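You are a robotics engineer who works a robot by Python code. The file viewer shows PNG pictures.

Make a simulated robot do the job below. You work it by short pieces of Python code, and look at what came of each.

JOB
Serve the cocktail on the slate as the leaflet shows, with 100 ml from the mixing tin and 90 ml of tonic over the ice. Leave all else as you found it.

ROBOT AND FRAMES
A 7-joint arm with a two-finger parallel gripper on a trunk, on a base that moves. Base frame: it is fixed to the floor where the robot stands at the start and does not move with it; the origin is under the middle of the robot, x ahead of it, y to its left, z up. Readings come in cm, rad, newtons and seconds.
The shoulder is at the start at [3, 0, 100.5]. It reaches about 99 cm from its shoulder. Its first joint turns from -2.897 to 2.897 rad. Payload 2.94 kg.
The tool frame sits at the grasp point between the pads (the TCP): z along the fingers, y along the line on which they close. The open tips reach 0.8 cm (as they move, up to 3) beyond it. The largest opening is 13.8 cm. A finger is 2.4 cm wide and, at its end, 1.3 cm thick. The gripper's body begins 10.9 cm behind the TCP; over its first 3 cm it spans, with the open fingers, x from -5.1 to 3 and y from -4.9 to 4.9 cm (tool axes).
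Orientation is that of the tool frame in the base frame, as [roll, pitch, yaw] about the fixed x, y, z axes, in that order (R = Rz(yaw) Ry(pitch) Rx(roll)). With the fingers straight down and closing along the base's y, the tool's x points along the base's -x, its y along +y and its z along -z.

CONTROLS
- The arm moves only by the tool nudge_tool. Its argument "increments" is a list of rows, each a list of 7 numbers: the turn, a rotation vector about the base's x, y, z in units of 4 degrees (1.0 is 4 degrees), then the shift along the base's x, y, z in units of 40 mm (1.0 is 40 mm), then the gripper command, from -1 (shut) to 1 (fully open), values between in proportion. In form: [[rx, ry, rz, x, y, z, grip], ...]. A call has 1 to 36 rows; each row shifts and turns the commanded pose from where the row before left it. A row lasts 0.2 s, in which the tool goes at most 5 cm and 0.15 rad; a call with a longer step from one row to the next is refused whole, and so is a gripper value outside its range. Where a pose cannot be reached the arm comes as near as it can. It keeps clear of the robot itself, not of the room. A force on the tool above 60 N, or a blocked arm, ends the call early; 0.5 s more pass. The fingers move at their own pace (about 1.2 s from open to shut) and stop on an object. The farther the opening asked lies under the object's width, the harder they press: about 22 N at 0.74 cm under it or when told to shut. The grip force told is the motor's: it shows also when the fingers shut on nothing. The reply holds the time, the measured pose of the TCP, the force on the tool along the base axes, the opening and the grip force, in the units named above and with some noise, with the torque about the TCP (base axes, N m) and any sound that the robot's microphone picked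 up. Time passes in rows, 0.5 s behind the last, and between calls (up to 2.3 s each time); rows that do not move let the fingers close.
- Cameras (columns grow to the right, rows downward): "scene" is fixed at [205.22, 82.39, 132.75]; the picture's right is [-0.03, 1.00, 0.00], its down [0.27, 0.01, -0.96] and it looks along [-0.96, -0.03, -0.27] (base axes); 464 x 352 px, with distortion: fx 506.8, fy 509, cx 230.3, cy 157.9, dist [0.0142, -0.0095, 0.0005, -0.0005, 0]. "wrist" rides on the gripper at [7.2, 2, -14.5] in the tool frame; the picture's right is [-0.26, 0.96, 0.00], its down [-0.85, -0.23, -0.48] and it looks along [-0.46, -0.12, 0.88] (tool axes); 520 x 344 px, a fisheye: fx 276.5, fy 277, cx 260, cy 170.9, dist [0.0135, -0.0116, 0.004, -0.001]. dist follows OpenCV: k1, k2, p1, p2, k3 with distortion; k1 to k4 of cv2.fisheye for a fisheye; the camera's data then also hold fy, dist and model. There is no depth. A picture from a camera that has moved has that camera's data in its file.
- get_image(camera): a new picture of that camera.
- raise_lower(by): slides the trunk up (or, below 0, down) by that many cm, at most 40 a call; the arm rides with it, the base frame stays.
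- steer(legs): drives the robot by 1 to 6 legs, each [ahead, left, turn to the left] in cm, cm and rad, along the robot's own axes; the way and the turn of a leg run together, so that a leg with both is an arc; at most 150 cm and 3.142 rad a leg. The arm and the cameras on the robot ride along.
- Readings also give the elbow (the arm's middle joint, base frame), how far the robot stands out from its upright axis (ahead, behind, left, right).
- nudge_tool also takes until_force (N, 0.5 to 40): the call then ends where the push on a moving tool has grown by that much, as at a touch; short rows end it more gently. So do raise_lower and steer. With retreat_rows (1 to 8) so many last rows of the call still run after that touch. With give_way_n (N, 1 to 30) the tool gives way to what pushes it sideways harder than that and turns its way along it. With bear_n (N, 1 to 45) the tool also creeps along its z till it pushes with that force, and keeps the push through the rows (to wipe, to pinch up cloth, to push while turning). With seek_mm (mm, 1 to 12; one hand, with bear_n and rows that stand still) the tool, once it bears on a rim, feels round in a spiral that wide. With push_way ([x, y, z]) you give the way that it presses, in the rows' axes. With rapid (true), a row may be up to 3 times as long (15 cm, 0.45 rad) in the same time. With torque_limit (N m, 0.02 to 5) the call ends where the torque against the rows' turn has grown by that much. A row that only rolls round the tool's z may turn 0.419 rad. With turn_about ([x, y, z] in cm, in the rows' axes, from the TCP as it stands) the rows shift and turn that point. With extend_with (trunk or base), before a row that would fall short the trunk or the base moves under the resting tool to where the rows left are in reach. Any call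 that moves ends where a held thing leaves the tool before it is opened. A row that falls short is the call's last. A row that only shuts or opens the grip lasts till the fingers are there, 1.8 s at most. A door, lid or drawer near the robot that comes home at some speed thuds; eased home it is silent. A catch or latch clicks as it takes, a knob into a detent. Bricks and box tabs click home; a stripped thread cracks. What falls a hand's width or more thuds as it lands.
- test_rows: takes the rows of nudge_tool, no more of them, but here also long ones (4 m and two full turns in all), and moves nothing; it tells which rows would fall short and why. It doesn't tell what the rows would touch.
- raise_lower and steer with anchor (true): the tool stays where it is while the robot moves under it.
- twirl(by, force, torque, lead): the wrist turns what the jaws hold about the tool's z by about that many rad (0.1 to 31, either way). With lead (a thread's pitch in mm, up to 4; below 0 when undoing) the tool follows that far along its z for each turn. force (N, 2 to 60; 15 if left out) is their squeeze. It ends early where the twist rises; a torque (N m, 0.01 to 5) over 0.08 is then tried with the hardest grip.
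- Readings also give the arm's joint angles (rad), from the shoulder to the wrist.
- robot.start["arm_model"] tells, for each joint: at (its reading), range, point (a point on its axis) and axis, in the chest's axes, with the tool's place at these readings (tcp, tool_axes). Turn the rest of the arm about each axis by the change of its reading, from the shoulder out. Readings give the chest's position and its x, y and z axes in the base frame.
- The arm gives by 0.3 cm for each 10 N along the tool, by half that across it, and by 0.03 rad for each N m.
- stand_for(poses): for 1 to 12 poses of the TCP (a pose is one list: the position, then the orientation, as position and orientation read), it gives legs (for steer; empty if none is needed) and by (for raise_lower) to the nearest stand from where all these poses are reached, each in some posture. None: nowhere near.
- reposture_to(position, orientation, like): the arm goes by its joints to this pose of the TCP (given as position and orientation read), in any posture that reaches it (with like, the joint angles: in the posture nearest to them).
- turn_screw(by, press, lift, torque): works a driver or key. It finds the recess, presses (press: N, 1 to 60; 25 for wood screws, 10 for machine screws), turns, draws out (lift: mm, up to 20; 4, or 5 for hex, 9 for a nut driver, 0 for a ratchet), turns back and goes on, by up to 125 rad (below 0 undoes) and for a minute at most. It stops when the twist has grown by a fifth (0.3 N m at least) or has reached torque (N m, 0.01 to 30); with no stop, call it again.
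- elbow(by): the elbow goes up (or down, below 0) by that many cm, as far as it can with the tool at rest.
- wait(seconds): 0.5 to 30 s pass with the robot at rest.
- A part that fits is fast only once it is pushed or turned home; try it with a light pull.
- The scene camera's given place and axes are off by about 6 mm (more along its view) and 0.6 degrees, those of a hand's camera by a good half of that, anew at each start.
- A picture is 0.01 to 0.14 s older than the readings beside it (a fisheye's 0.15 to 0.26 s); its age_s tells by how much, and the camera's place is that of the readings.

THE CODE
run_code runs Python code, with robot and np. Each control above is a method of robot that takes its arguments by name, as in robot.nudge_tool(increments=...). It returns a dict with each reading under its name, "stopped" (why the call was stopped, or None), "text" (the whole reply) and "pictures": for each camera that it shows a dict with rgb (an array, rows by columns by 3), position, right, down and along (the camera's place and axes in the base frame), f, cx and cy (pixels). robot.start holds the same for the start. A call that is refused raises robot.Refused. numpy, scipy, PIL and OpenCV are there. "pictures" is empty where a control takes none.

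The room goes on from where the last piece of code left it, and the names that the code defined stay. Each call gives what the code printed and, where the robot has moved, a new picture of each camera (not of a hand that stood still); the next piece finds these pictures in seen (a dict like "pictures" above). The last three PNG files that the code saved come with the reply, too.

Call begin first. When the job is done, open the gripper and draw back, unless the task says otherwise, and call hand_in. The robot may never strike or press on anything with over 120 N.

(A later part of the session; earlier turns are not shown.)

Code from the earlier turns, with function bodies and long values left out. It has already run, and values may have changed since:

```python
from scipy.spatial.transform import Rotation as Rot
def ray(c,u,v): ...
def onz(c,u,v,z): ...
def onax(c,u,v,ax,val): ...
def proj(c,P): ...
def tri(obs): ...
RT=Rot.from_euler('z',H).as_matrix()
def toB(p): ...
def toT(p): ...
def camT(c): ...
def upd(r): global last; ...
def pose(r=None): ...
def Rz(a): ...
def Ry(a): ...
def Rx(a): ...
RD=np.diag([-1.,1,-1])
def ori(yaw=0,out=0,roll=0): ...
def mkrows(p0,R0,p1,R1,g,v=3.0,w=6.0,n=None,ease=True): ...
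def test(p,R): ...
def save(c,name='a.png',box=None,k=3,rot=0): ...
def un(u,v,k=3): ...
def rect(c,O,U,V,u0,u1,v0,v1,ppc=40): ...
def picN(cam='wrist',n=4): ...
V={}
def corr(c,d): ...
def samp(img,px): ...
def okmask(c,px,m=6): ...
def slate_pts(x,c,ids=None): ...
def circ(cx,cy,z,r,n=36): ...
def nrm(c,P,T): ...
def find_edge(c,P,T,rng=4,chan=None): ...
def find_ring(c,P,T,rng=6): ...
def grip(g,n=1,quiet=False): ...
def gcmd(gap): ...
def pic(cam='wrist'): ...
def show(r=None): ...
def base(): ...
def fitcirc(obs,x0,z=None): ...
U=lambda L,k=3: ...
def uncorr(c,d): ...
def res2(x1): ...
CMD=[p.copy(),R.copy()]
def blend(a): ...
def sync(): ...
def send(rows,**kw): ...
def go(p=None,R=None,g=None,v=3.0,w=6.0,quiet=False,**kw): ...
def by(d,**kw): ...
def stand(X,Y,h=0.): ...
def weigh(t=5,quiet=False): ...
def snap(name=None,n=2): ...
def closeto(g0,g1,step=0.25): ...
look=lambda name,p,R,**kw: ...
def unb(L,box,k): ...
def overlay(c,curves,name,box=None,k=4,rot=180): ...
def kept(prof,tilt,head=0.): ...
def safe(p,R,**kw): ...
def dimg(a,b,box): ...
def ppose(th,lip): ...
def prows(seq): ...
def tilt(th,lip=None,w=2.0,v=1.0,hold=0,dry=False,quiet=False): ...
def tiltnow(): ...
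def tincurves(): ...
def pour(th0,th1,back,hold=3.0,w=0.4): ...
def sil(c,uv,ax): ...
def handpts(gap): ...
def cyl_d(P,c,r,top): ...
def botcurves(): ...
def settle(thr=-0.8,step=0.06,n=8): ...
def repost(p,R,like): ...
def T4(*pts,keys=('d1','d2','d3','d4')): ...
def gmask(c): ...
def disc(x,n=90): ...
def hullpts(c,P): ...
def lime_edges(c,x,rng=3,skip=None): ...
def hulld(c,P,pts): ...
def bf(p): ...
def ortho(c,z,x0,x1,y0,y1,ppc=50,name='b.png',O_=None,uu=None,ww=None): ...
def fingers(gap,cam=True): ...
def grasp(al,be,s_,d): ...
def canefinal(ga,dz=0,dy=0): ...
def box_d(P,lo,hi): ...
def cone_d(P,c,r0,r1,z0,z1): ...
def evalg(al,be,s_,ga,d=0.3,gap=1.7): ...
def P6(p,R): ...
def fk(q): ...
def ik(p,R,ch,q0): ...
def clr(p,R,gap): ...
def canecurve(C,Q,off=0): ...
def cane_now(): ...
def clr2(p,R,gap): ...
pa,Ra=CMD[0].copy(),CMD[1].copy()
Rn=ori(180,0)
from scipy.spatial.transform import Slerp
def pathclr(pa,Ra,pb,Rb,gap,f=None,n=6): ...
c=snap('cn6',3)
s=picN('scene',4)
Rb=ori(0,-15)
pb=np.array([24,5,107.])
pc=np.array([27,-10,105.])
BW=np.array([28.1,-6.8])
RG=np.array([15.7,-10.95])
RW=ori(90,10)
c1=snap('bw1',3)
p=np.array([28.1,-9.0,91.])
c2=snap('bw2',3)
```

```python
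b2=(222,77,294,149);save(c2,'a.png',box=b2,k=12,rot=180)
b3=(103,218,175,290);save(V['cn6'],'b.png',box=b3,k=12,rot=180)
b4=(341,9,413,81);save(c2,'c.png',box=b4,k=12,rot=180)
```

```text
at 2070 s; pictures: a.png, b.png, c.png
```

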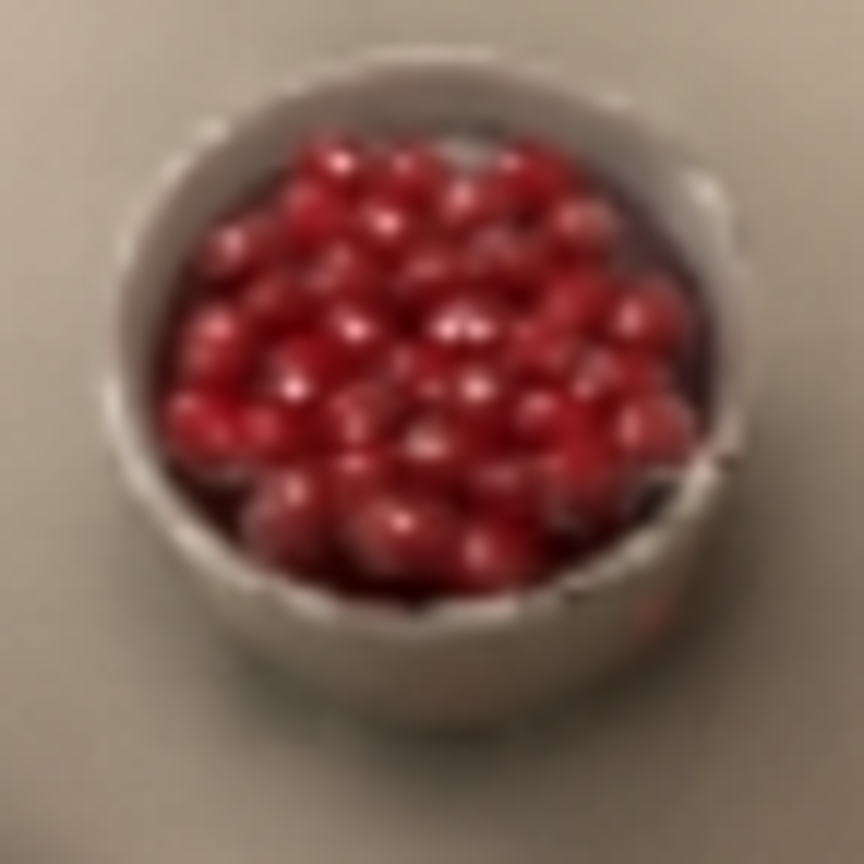

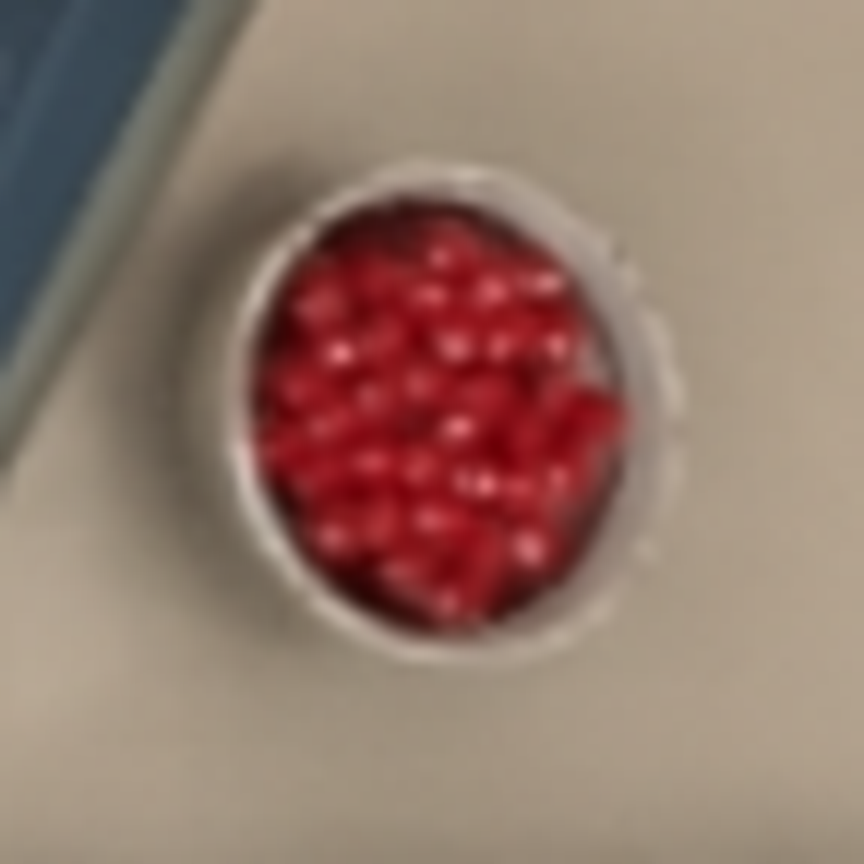

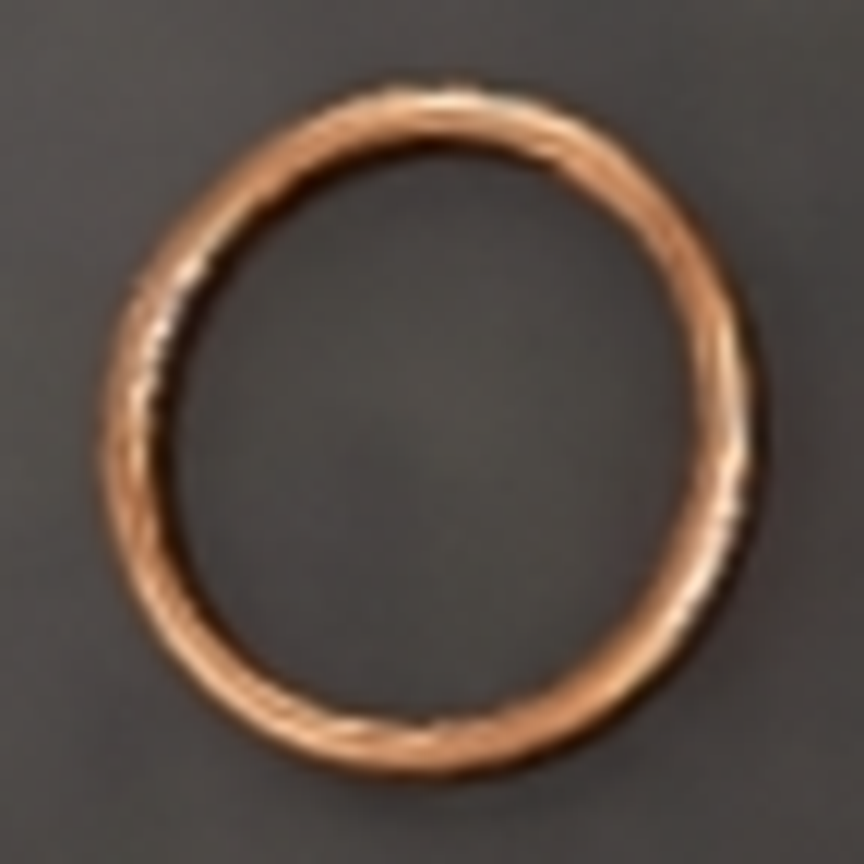

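```python
o1=unb([(440,55),(320,72),(210,132),(135,235),(110,330),(114,410),(135,470),(195,545),(310,602),(420,618),(520,605),(635,550),(705,475),(742,380),(738,270),(705,190),(615,103),(530,68)],b2,12)
o2=unb([(460,175),(380,182),(305,228),(255,305),(238,390),(245,470),(275,548),(330,610),(420,650),(510,652),(590,615),(648,550),(677,460),(673,385),(630,278),(550,205)],b3,12)
xb=fitcirc([(c2,o1),(V['cn6'],o2)],[28.1,-6.8,80.7,2.2])
for z in (80.4,80.7,81.0):
    fitcirc([(c2,o1)],[28.1,-6.8,z,2.2],z=z);fitcirc([(V['cn6'],o2)],[28.1,-6.8,z,2.2],z=z)
o3=unb([(440,112),(320,140),(230,210),(160,315),(133,440),(160,580),(225,675),(320,735),(430,748),(550,718),(650,650),(715,545),(733,420),(712,300),(645,195),(550,132)],b4,12)
for z in (79.2,79.35,79.5): fitcirc([(c2,o3)],[15.7,-10.95,z,2.6],z=z)
s=picN('scene',4)
overlay(s,[circ(xb[0],xb[1],xb[2],xb[3],24)[0],circ(xb[0],xb[1],78,xb[3]-.1,24)[0]],'a.png',box=(295,175,365,225),k=14,rot=0)
overlay(c2,[circ(xb[0],xb[1],xb[2],xb[3],48)[0],circ(xb[0],xb[1],78,xb[3]-.1,48)[0]],'b.png',box=b2,k=12)
```

```text
[28.5  -6.59 80.87  2.53] rms px 0.77
[28.63 -6.35 80.4   2.57] rms px 0.19
[28.35 -6.78 80.4   2.57] rms px 0.18
[28.6  -6.51 80.7   2.54] rms px 0.19
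[28.34 -6.65 80.7   2.55] rms px 0.18
[28.57 -6.66 81.    2.51] rms px 0.19
[28.34 -6.51 81.    2.52] rms px 0.18
[ 15.65 -10.9   79.2    2.69] rms px 0.2
[ 15.71 -10.95  79.35   2.67] rms px 0.2
[ 15.78 -11.    79.5    2.66] rms px 0.2
at 2070 s; pictures: a.png, b.png
```

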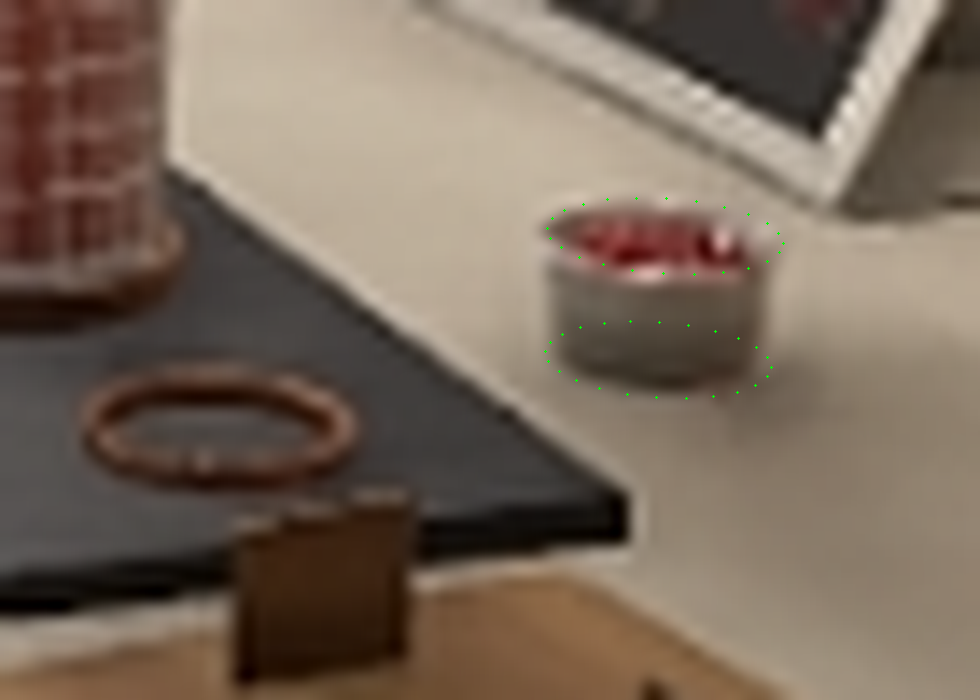

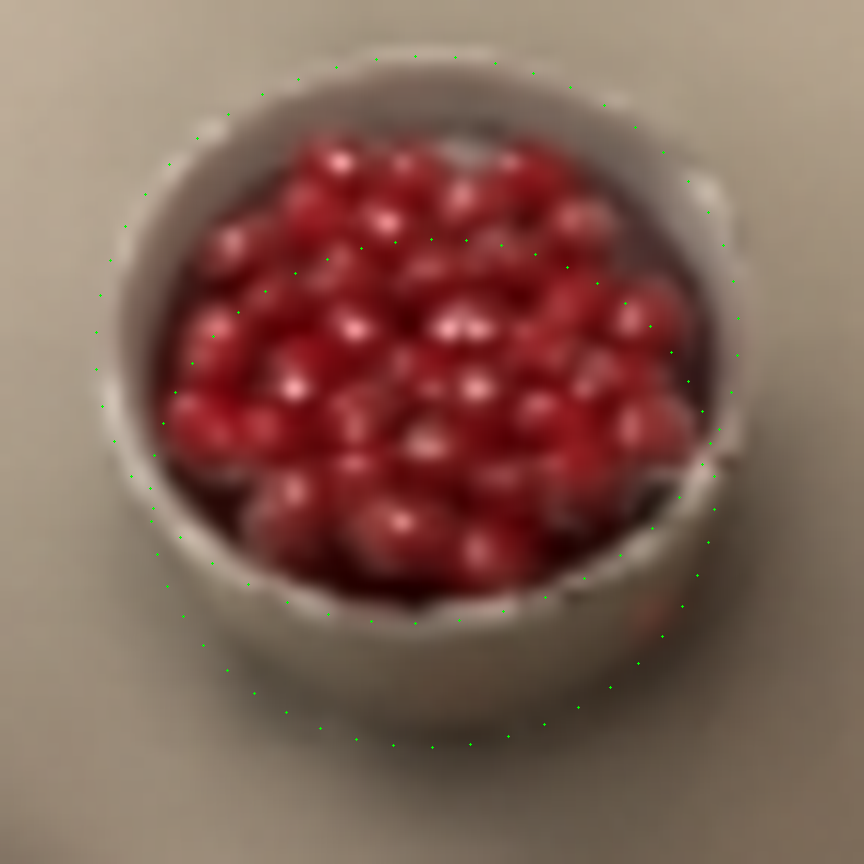

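```python
BW=np.array([28.52,-6.58])
pg=np.array([*BW,79.4])-RW[:,2]*2.9
print(pg,clr2(pg,RW,7))
safe(pg+[0,0,2.6],RW,v=1.0,until_force=4)
c3=snap('bw3',3)
print(proj(c3,np.array([[*BW,80.8]])))
overlay(c3,[circ(*BW,80.8,2.53,48)[0]],'a.png',box=(170,90,350,230),k=6)
s=picN('scene',4);save(s,'b.png',box=(295,145,385,225),k=10)
```

```text
[28.52 -7.08 82.26] {'glass': 5.86, 'pick': 5.52, 'lime': 6.88, 'tin': 18.44, 'leaf': 3.92, 'slate': 0.13, 'cane': 10.19}
t 2073.0 pT [28.57 -7.09 84.77] z [-0.    0.17 -0.98] y [-1. -0.  0.] F [ 0.48  0.47 -0.1 ] gap 7.02 gf 0.0 q [ 0.36  0.93  0.41  1.58 -0.24  0.7  -1.48]
[[259.04 135.93]]
at 2074 s; pictures: scene, wrist, a.png, b.png
```

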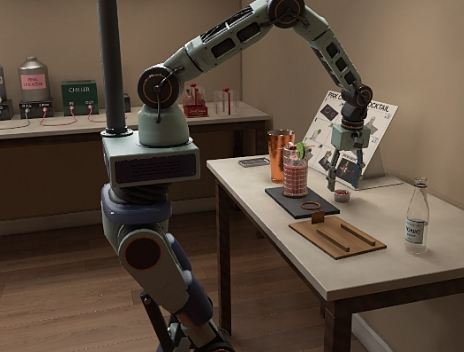

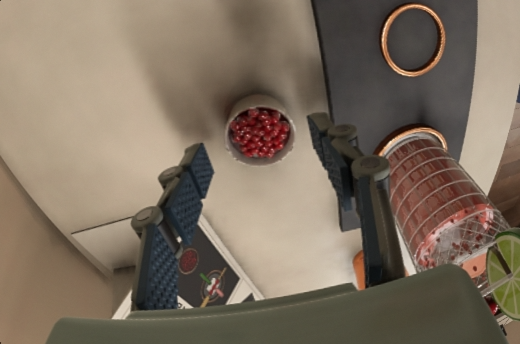

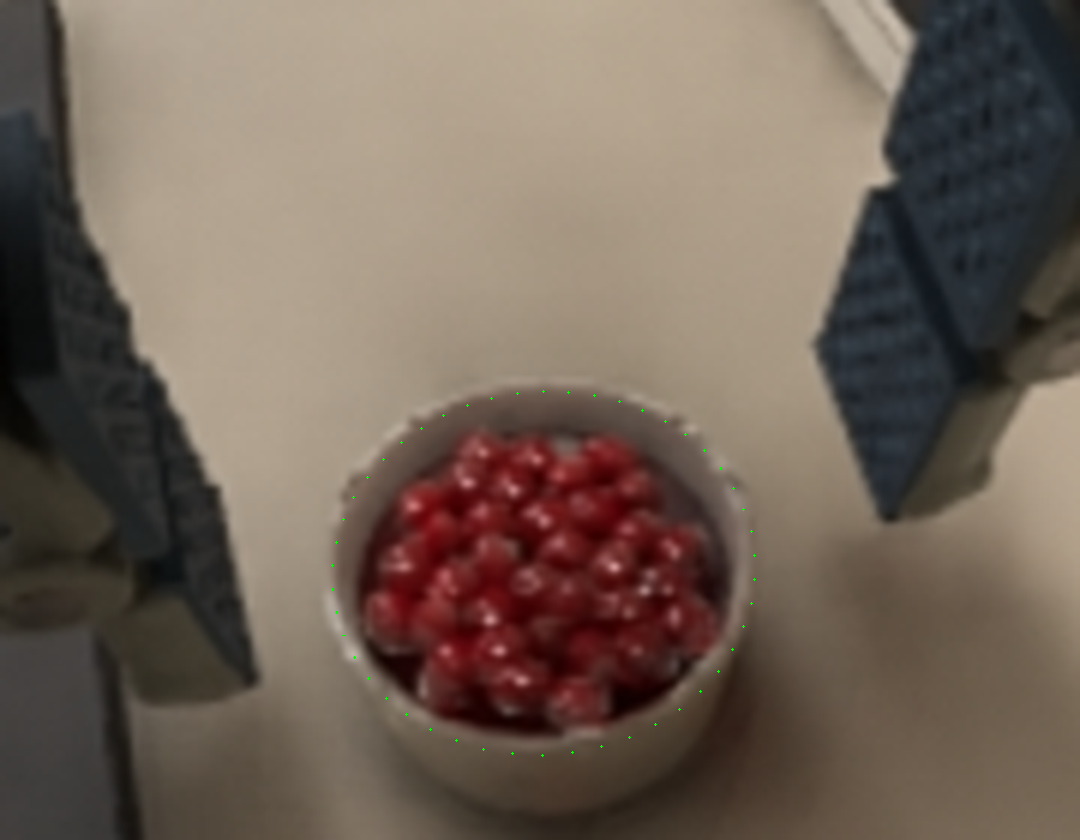

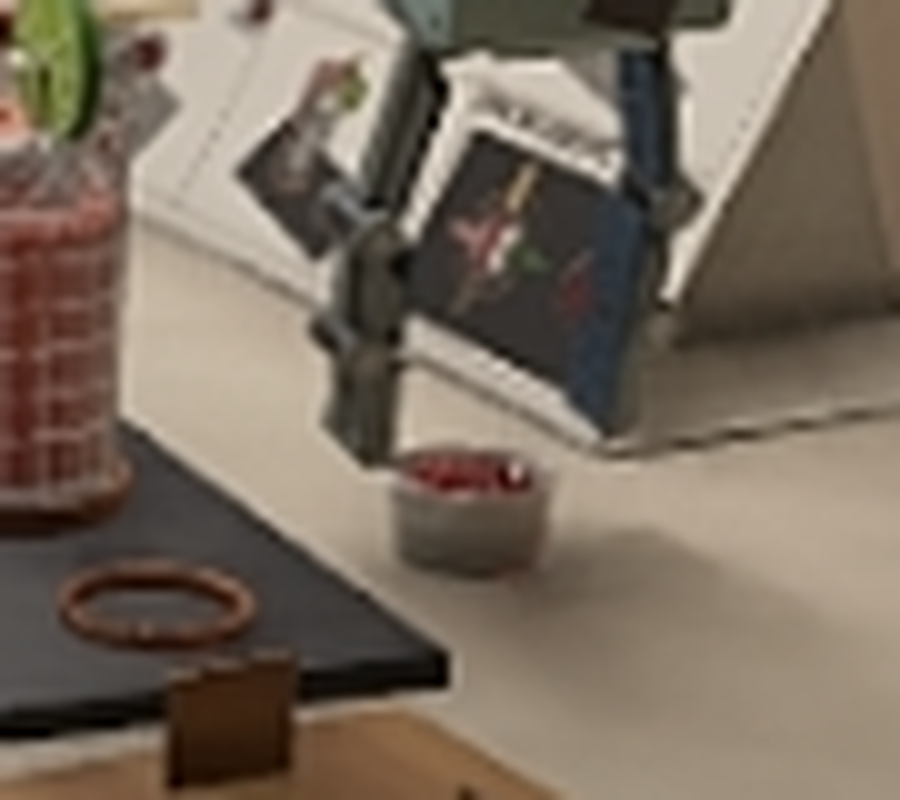

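```python
pg=pg+[-0.03,0.12,0]
r=go(pg,RW,v=0.4,until_force=3)
if not r['stopped']:
    grip(gcmd(5.8),2)
    c=snap('bw4',2)
    grip(gcmd(4.6),3)
    c4=snap('bw5',3);show()
    save(c,'a.png',box=(170,90,350,230),k=5,rot=180)
    overlay(c4,[circ(*BW,80.8,2.53,48)[0]],'b.png',box=(170,90,350,230),k=6)
    s=picN('scene',4);save(s,'c.png',box=(295,145,385,225),k=10)
```

```text
t 2075.6 pT [28.35 -6.99 82.22] z [-0.    0.17 -0.98] y [-1. -0.  0.] F [ 0.25 -0.51  0.  ] gap 7.02 gf 0.1 q [ 0.35  0.97  0.4   1.58 -0.25  0.67 -1.48]
t 2076.3 pT [28.35 -6.99 82.22] z [-0.    0.17 -0.98] y [-1. -0.  0.] F [ 0.22  0.35 -0.1 ] gap 5.85 gf 0.1 q [ 0.35  0.97  0.4   1.58 -0.25  0.67 -1.48]
   >> mean force: [0.17, -0.11, 0.15]
t 2077.8 pT [28.36 -7.   82.22] z [-0.    0.17 -0.98] y [-1. -0.  0.] F [-0.7   0.13  0.  ] gap 5.06 gf 10.7 q [ 0.35  0.97  0.4   1.58 -0.25  0.67 -1.48]
   >> mean force: [-0.32, -0.07, 0.03]
t 2078.4 pT [28.36 -7.   82.22] z [-0.    0.17 -0.98] y [-1. -0.  0.] F [-0.22 -0.35 -0.4 ] gap 5.06 gf 10.8 q [ 0.35  0.97  0.4   1.58 -0.25  0.67 -1.48]
   >> mean force: [-0.1, 0.36, -0.23]
at 2078 s; pictures: scene, wrist, a.png, b.png, c.png
```

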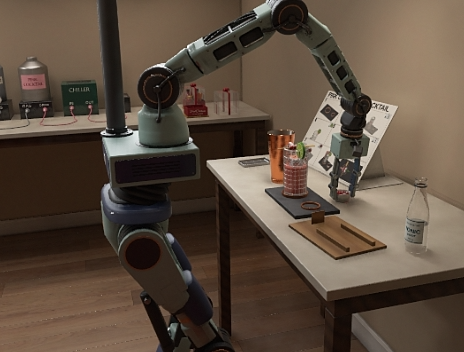

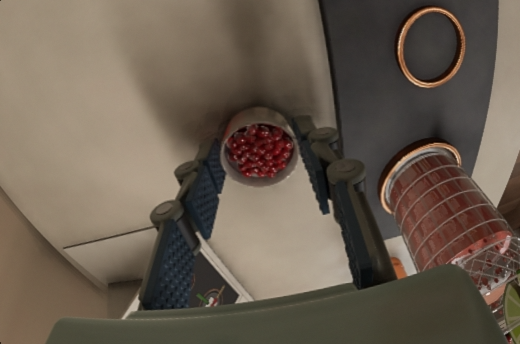

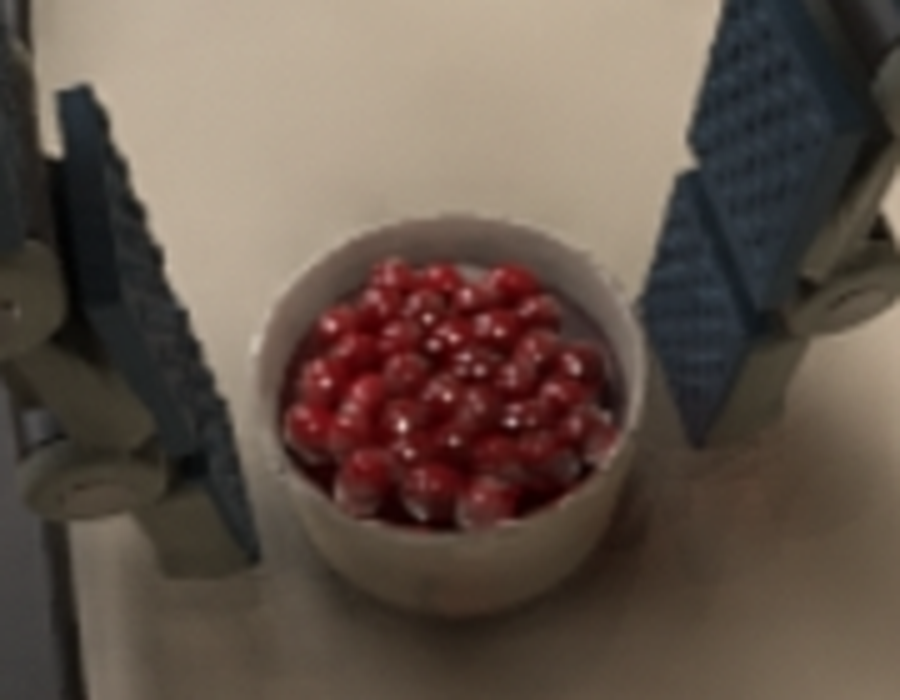

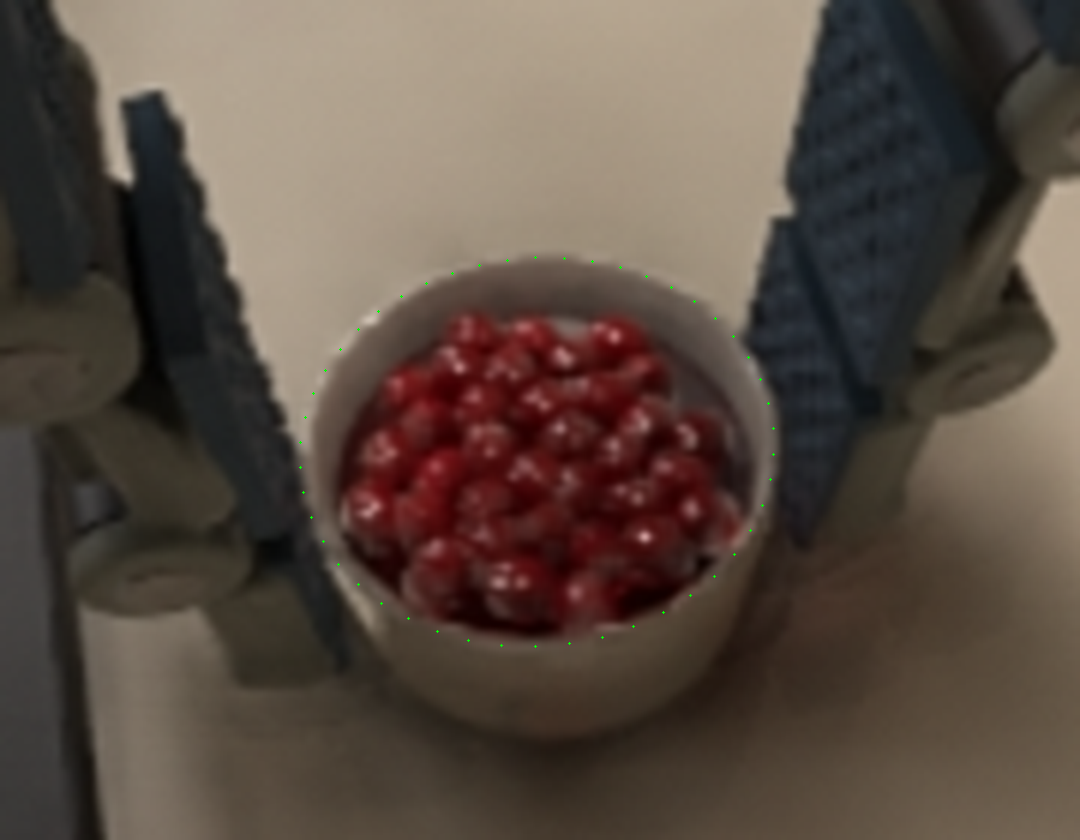

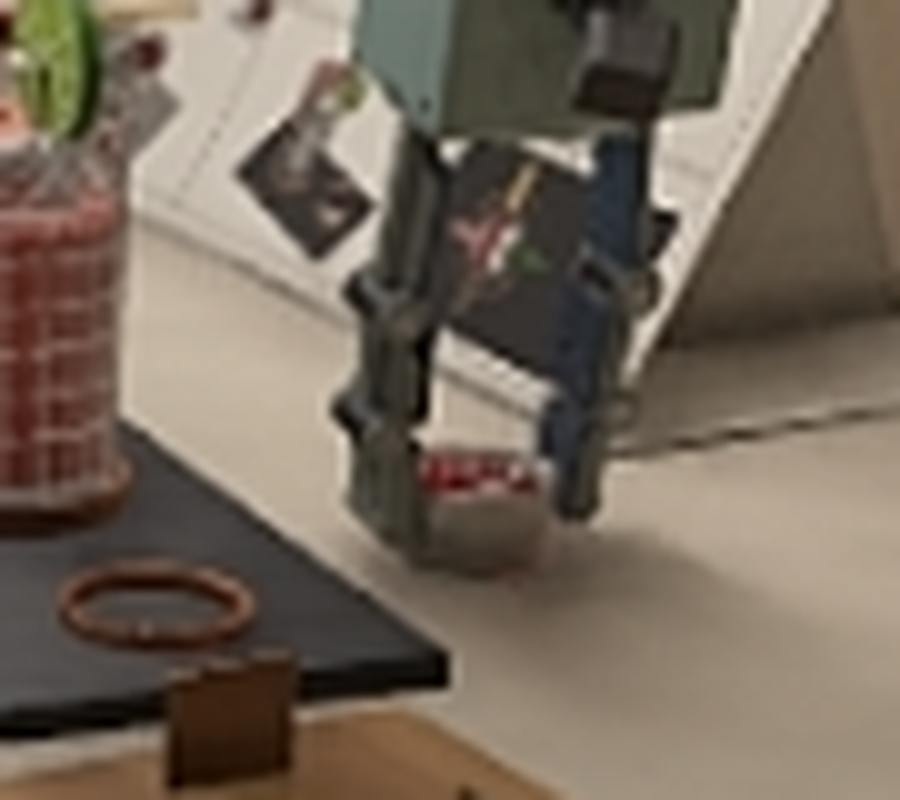

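```python
by([0,0,0.8],v=0.2,quiet=True)
by([0,0,2.7],v=0.45)
c5=snap('bw6',3);show()
off=np.array([*BW,80.8])-np.array([28.40,-7.0,82.22]);print(off)
overlay(c5,[circ(*(pose()[0]+off),2.53,48)[0]],'b.png',box=(170,70,350,210),k=6)
s=picN('scene',4);save(s,'c.png',box=(295,145,385,225),k=10)
pr=np.array([15.71,-10.95,78.92+2.8])-off;print(pr)
for gap in (5,6.2): print(clr2(pr,RW,gap))
pathclr(CMD[0],RW,np.array([24,-11.4,85.8]),RW,5,n=3);pathclr(np.array([24,-11.4,85.8]),RW,pr+[0,0,2.5],RW,5,n=4)
```

```text
t 2081.8 pT [28.53 -7.06 85.72] z [-0.    0.17 -0.98] y [-1. -0.  0.] F [ 0.13  0.38 -0.6 ] gap 5.06 gf 10.1 q [ 0.36  0.91  0.42  1.59 -0.24  0.72 -1.48]
t 2082.3 pT [28.52 -7.06 85.7 ] z [-0.    0.17 -0.98] y [-1. -0.  0.] F [ 0.06 -0.13  0.  ] gap 5.06 gf 11.1 q [ 0.36  0.91  0.42  1.59 -0.24  0.72 -1.48]
   >> mean force: [0.15, 0.16, -0.09]
[ 0.12  0.42 -1.42]
[ 15.59 -11.37  83.14]
{'glass': 4.83, 'pick': 8.36, 'lime': 2.26, 'tin': 21.26, 'leaf': 16.78, 'slate': 1.02, 'cane': 10.26}
{'glass': 4.83, 'pick': 8.36, 'lime': 2.26, 'tin': 21.26, 'leaf': 16.25, 'slate': 1.02, 'cane': 10.26}
0.0 {'glass': 6.42, 'pick': 6.01, 'lime': 7.09, 'tin': 18.32, 'leaf': 6.48, 'slate': 3.63, 'cane': 10.72}
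0.5 {'glass': 6.58, 'pick': 6.87, 'lime': 5.35, 'tin': 19.8, 'leaf': 8.57, 'slate': 3.65, 'cane': 11.01}
1.0 {'glass': 7.31, 'pick': 8.8, 'lime': 5.17, 'tin': 21.56, 'leaf': 10.65, 'slate': 3.68, 'cane': 11.62}
0.0 {'glass': 7.31, 'pick': 8.8, 'lime': 5.17, 'tin': 21.56, 'leaf': 10.65, 'slate': 3.68, 'cane': 11.62}
0.33 {'glass': 6.23, 'pick': 8.77, 'lime': 3.31, 'tin': 21.34, 'leaf': 13.09, 'slate': 3.63, 'cane': 10.72}
0.67 {'glass': 5.83, 'pick': 8.75, 'lime': 2.36, 'tin': 21.32, 'leaf': 15.53, 'slate': 3.57, 'cane': 10.49}
1.0 {'glass': 5.79, 'pick': 8.72, 'lime': 2.34, 'tin': 21.3, 'leaf': 17.97, 'slate': 3.52, 'cane': 10.47}
at 2082 s; pictures: scene, wrist, b.png, c.png
```

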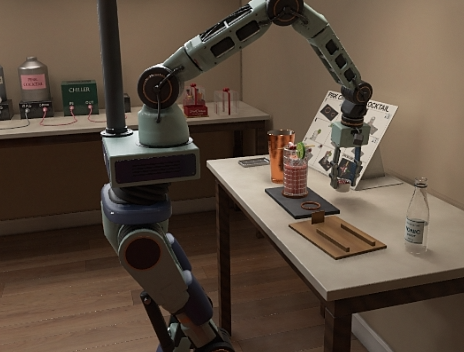

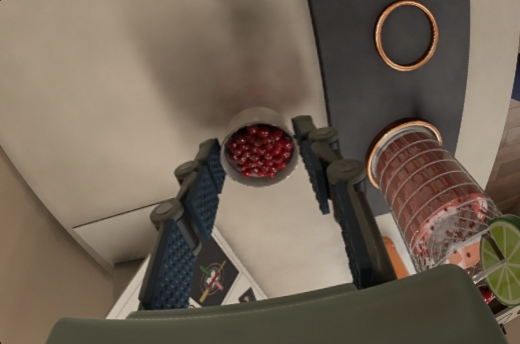

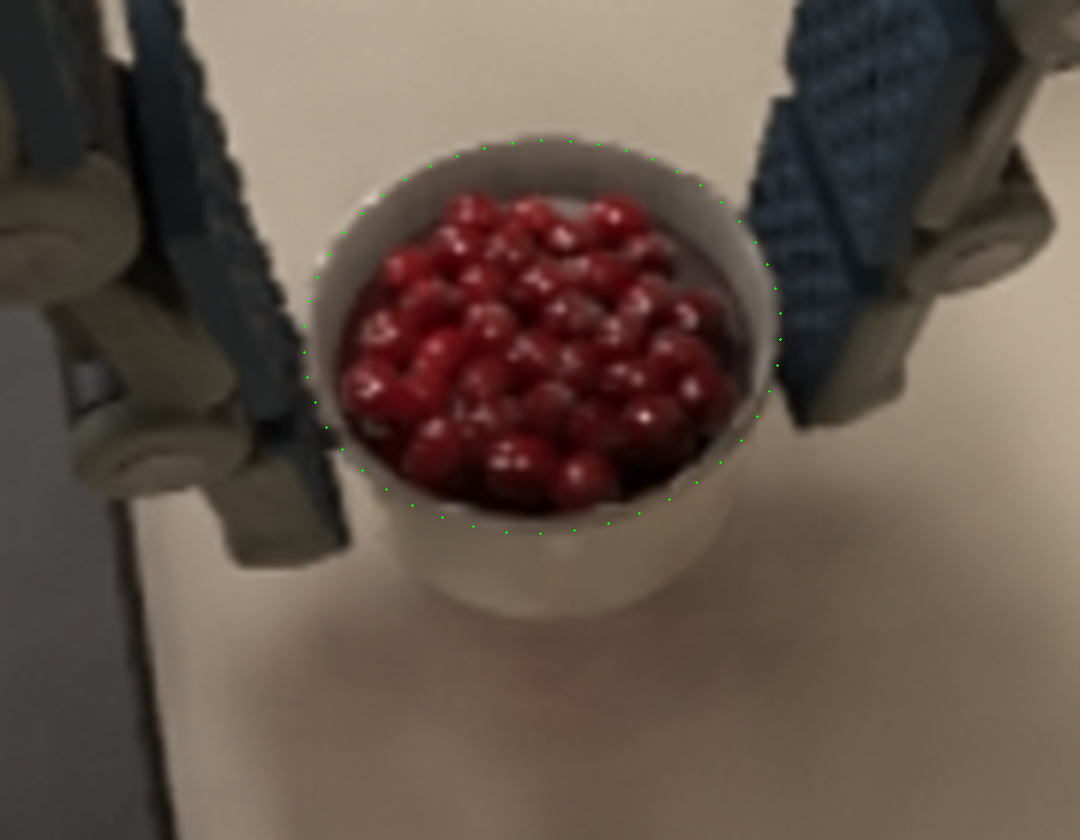

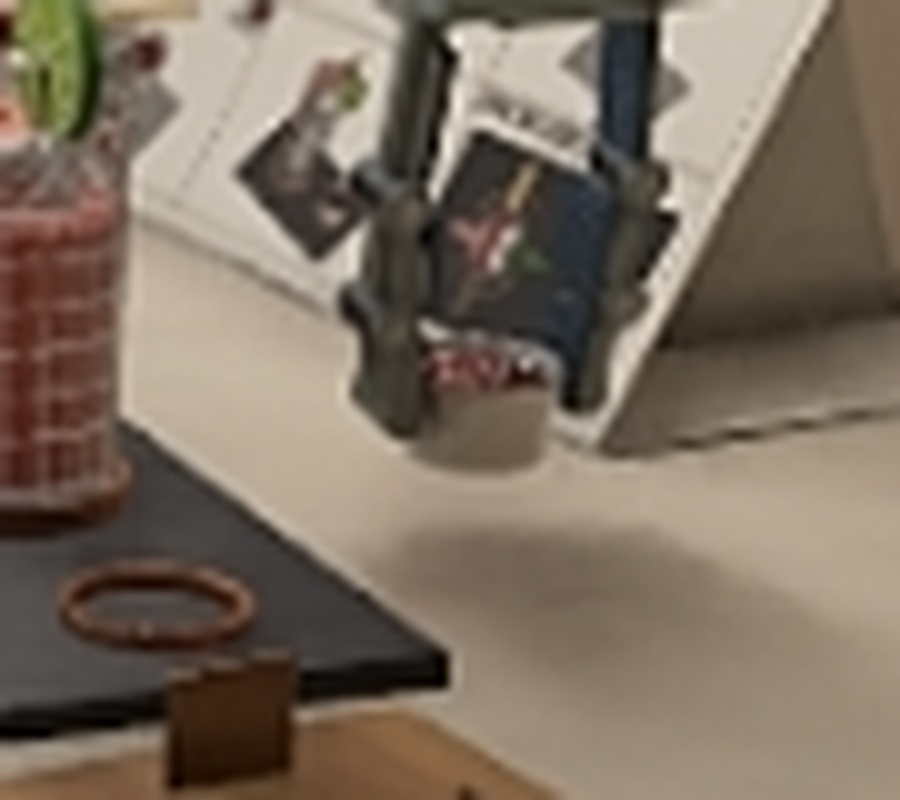

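```python
safe(np.array([24,-11.4,85.8]),RW,v=0.7)
safe(pr+[0,0,2.5],RW,v=0.7,until_force=4)
c6=snap('bw7',3)
go(pr+[0,0,1.3],RW,v=0.25,until_force=2)
c7=snap('bw8',3);show()
for c,n in ((c6,'a.png'),(c7,'b.png')):
    overlay(c,[circ(15.71,-10.95,79.35,2.67,48)[0]],n,box=(190,70,330,200),k=7)
s=picN('scene',4);save(s,'c.png',box=(275,145,365,225),k=10)
```

```text
t 2085.0 pT [ 24.02 -11.4   85.78] z [-0.    0.17 -0.98] y [-1. -0.  0.] F [ 0.7  -0.13 -0.6 ] gap 5.06 gf 11.1 q [ 0.49  0.83  0.43  1.76 -0.24  0.65 -1.56]
t 2089.1 pT [ 15.7  -11.43  85.66] z [-0.    0.17 -0.98] y [-1. -0.  0.] F [ 0.09 -0.03 -1.5 ] gap 5.06 gf 10.9 q [ 0.57  0.7   0.44  2.06 -0.25  0.48 -1.56]
t 2091.2 pT [ 15.61 -11.32  84.54] z [-0.    0.17 -0.98] y [-1. -0.  0.] F [-1.3  -0.09 -0.5 ] gap 5.06 gf 10.8 q [ 0.56  0.73  0.43  2.06 -0.26  0.45 -1.56]
t 2091.7 pT [ 15.61 -11.29  84.56] z [-0.    0.17 -0.98] y [-1. -0.  0.] F [ 0.44 -0.25 -0.7 ] gap 5.06 gf 10.3 q [ 0.55  0.73  0.43  2.06 -0.26  0.45 -1.56]
   >> mean force: [-0.38, -0.1, -0.54]
at 2092 s; pictures: scene, wrist, a.png, b.png, c.png
```

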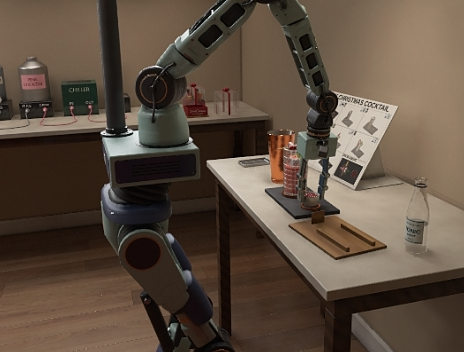

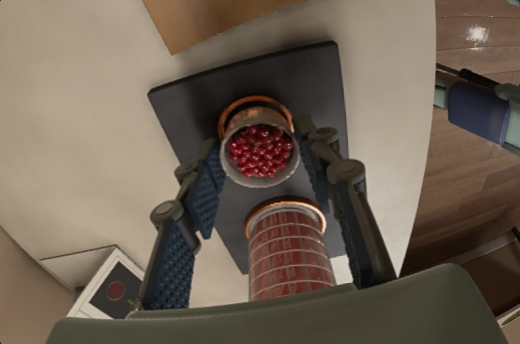

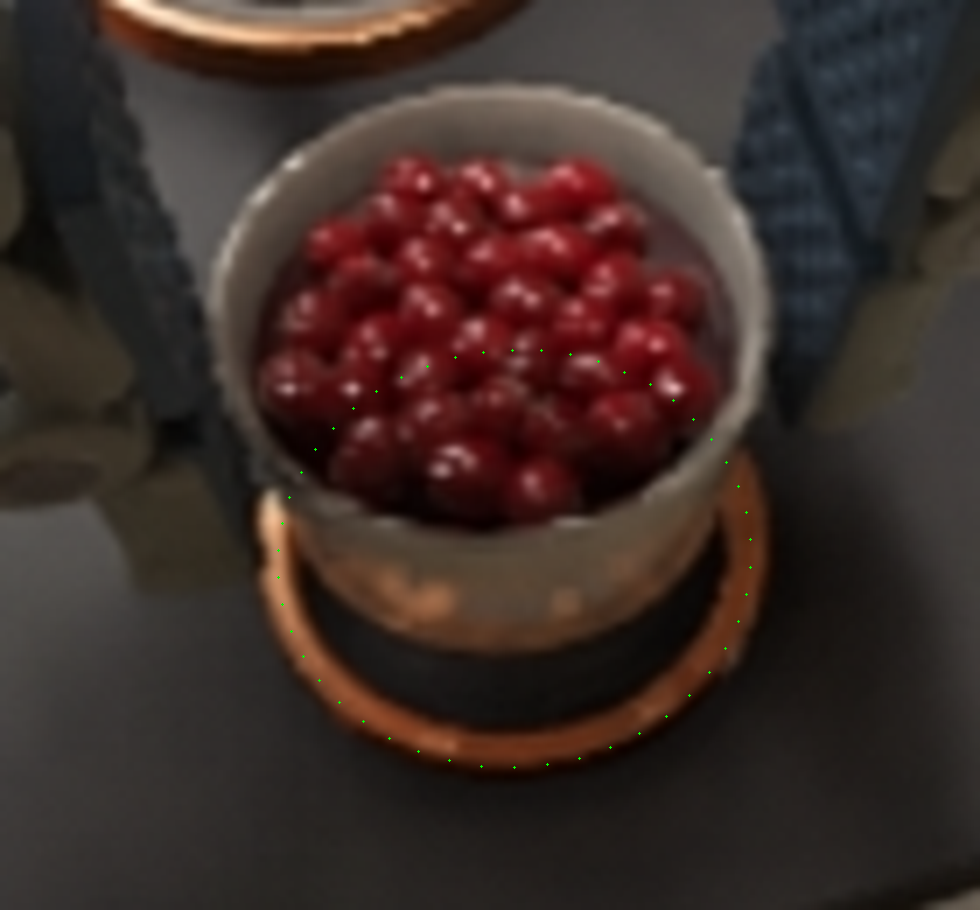

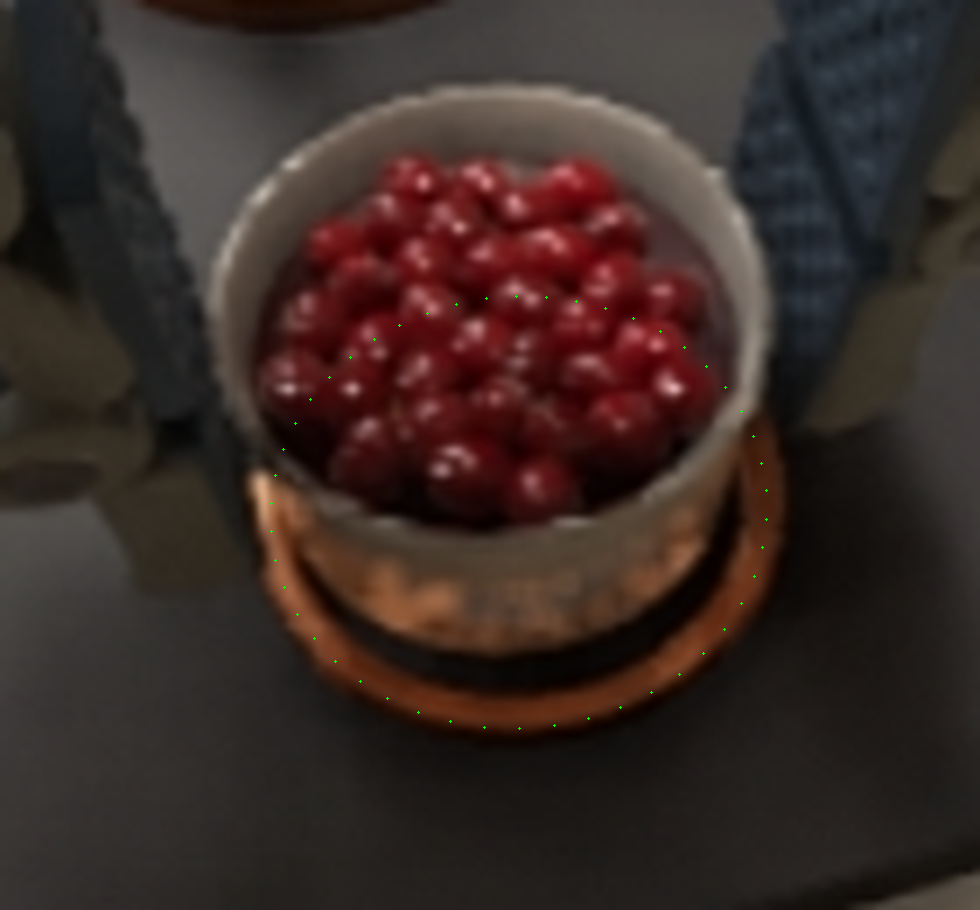

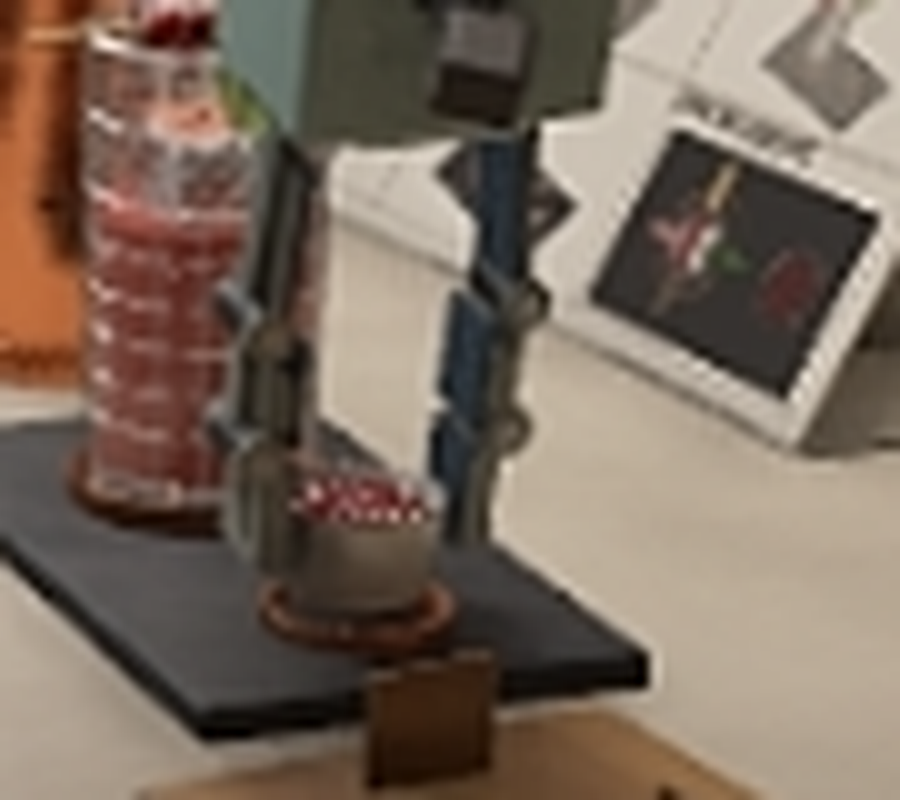

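```python
by([0.06,0.02,-0.3],v=0.15,quiet=True,until_force=2)
r=by([0,0,-1.5],v=0.08,until_force=2)
c8=snap('bw9',3);show();print('expected z',pr[2])
overlay(c8,[circ(15.71,-10.95,79.35,2.67,48)[0]],'a.png',box=(190,70,330,200),k=7)
s=picN('scene',4);save(s,'c.png',box=(275,145,365,225),k=10)
```

```text
t 2096.1 pT [ 15.79 -11.23  83.43] z [-0.    0.17 -0.98] y [-1. -0.  0.] F [ 0.47 -1.42 -1.2 ] gap 5.06 gf 10.6 q [ 0.54  0.76  0.41  2.05 -0.27  0.43 -1.55]
   >> stopped in row 12: the force on the tool changed by as much as was asked; the commanded pose now lies on the row's line, as far along as the tool got
t 2096.6 pT [ 15.79 -11.23  83.43] z [-0.    0.17 -0.98] y [-1. -0.  0.] F [-0.44 -0.06 -0.4 ] gap 5.06 gf 10.6 q [ 0.54  0.76  0.41  2.05 -0.27  0.43 -1.55]
   >> mean force: [0.69, -0.18, -0.49]
expected z 83.14
at 2097 s; pictures: scene, wrist, a.png, c.png
```

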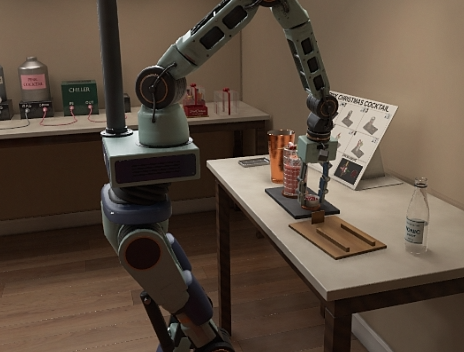

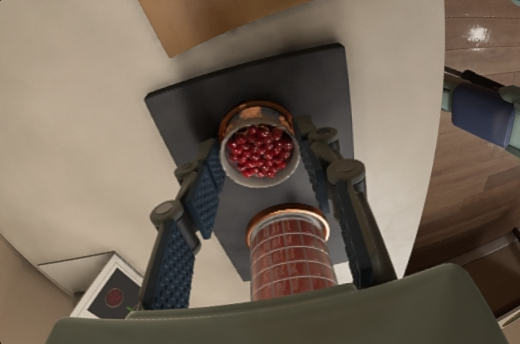

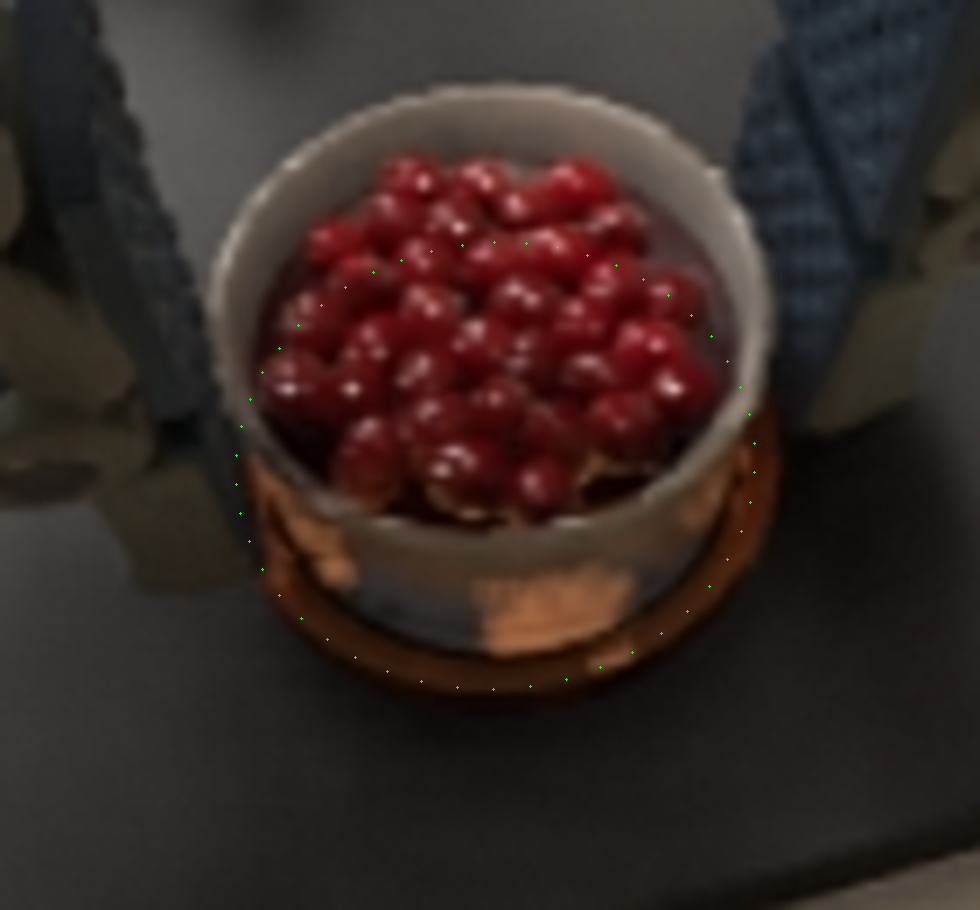

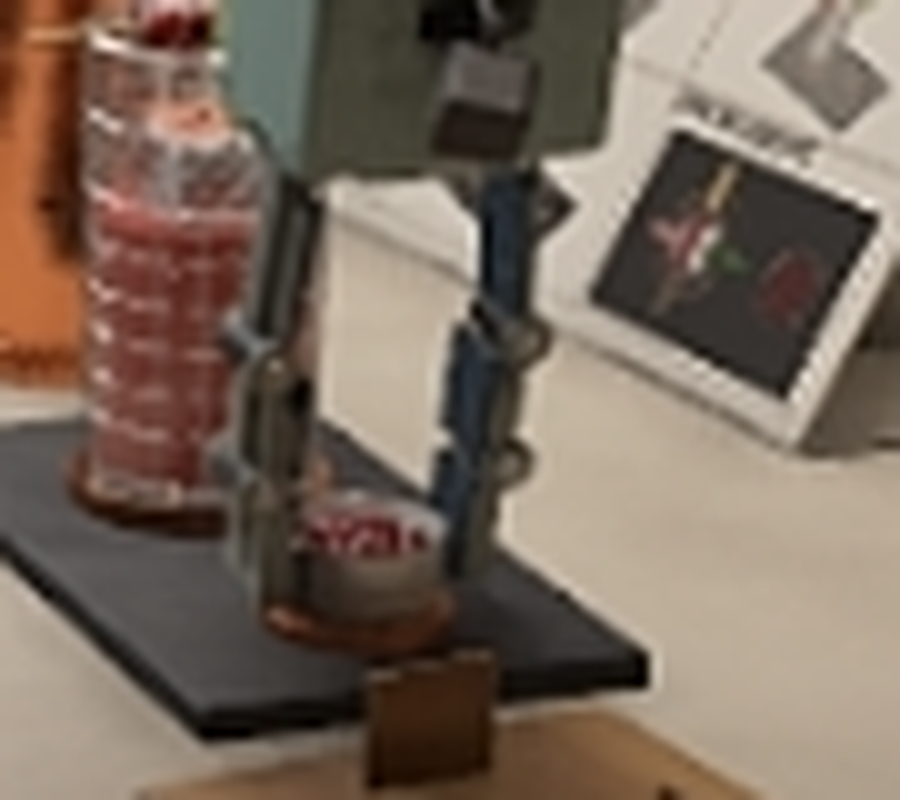

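```python
r=by([0,0,-0.6],v=0.05,until_force=3)
r=robot.wait(seconds=1.5);upd(r);show()
c8=snap('bw9',3)
save(c8,'a.png',box=(190,70,330,200),k=7,rot=180)
```

```text
t 2097.7 pT [ 15.79 -11.23  83.43] z [-0.    0.17 -0.98] y [-1. -0.  0.] F [ 0.19 -0.06  1.1 ] gap 5.06 gf 10.7 q [ 0.54  0.76  0.41  2.05 -0.27  0.43 -1.55]
   >> stopped in row 3: the force on the tool changed by as much as was asked; the commanded pose now lies on the row's line, as far along as the tool got
t 2099.2 pT [ 15.79 -11.23  83.43] z [-0.    0.17 -0.98] y [-1. -0.  0.] F [-0.1  -0.28  0.2 ] gap 5.06 gf 10.8 q [ 0.54  0.76  0.41  2.05 -0.27  0.43 -1.55]
   >> mean force: [0.15, 0.2, 0.13]
at 2100 s; pictures: scene, wrist, a.png
```

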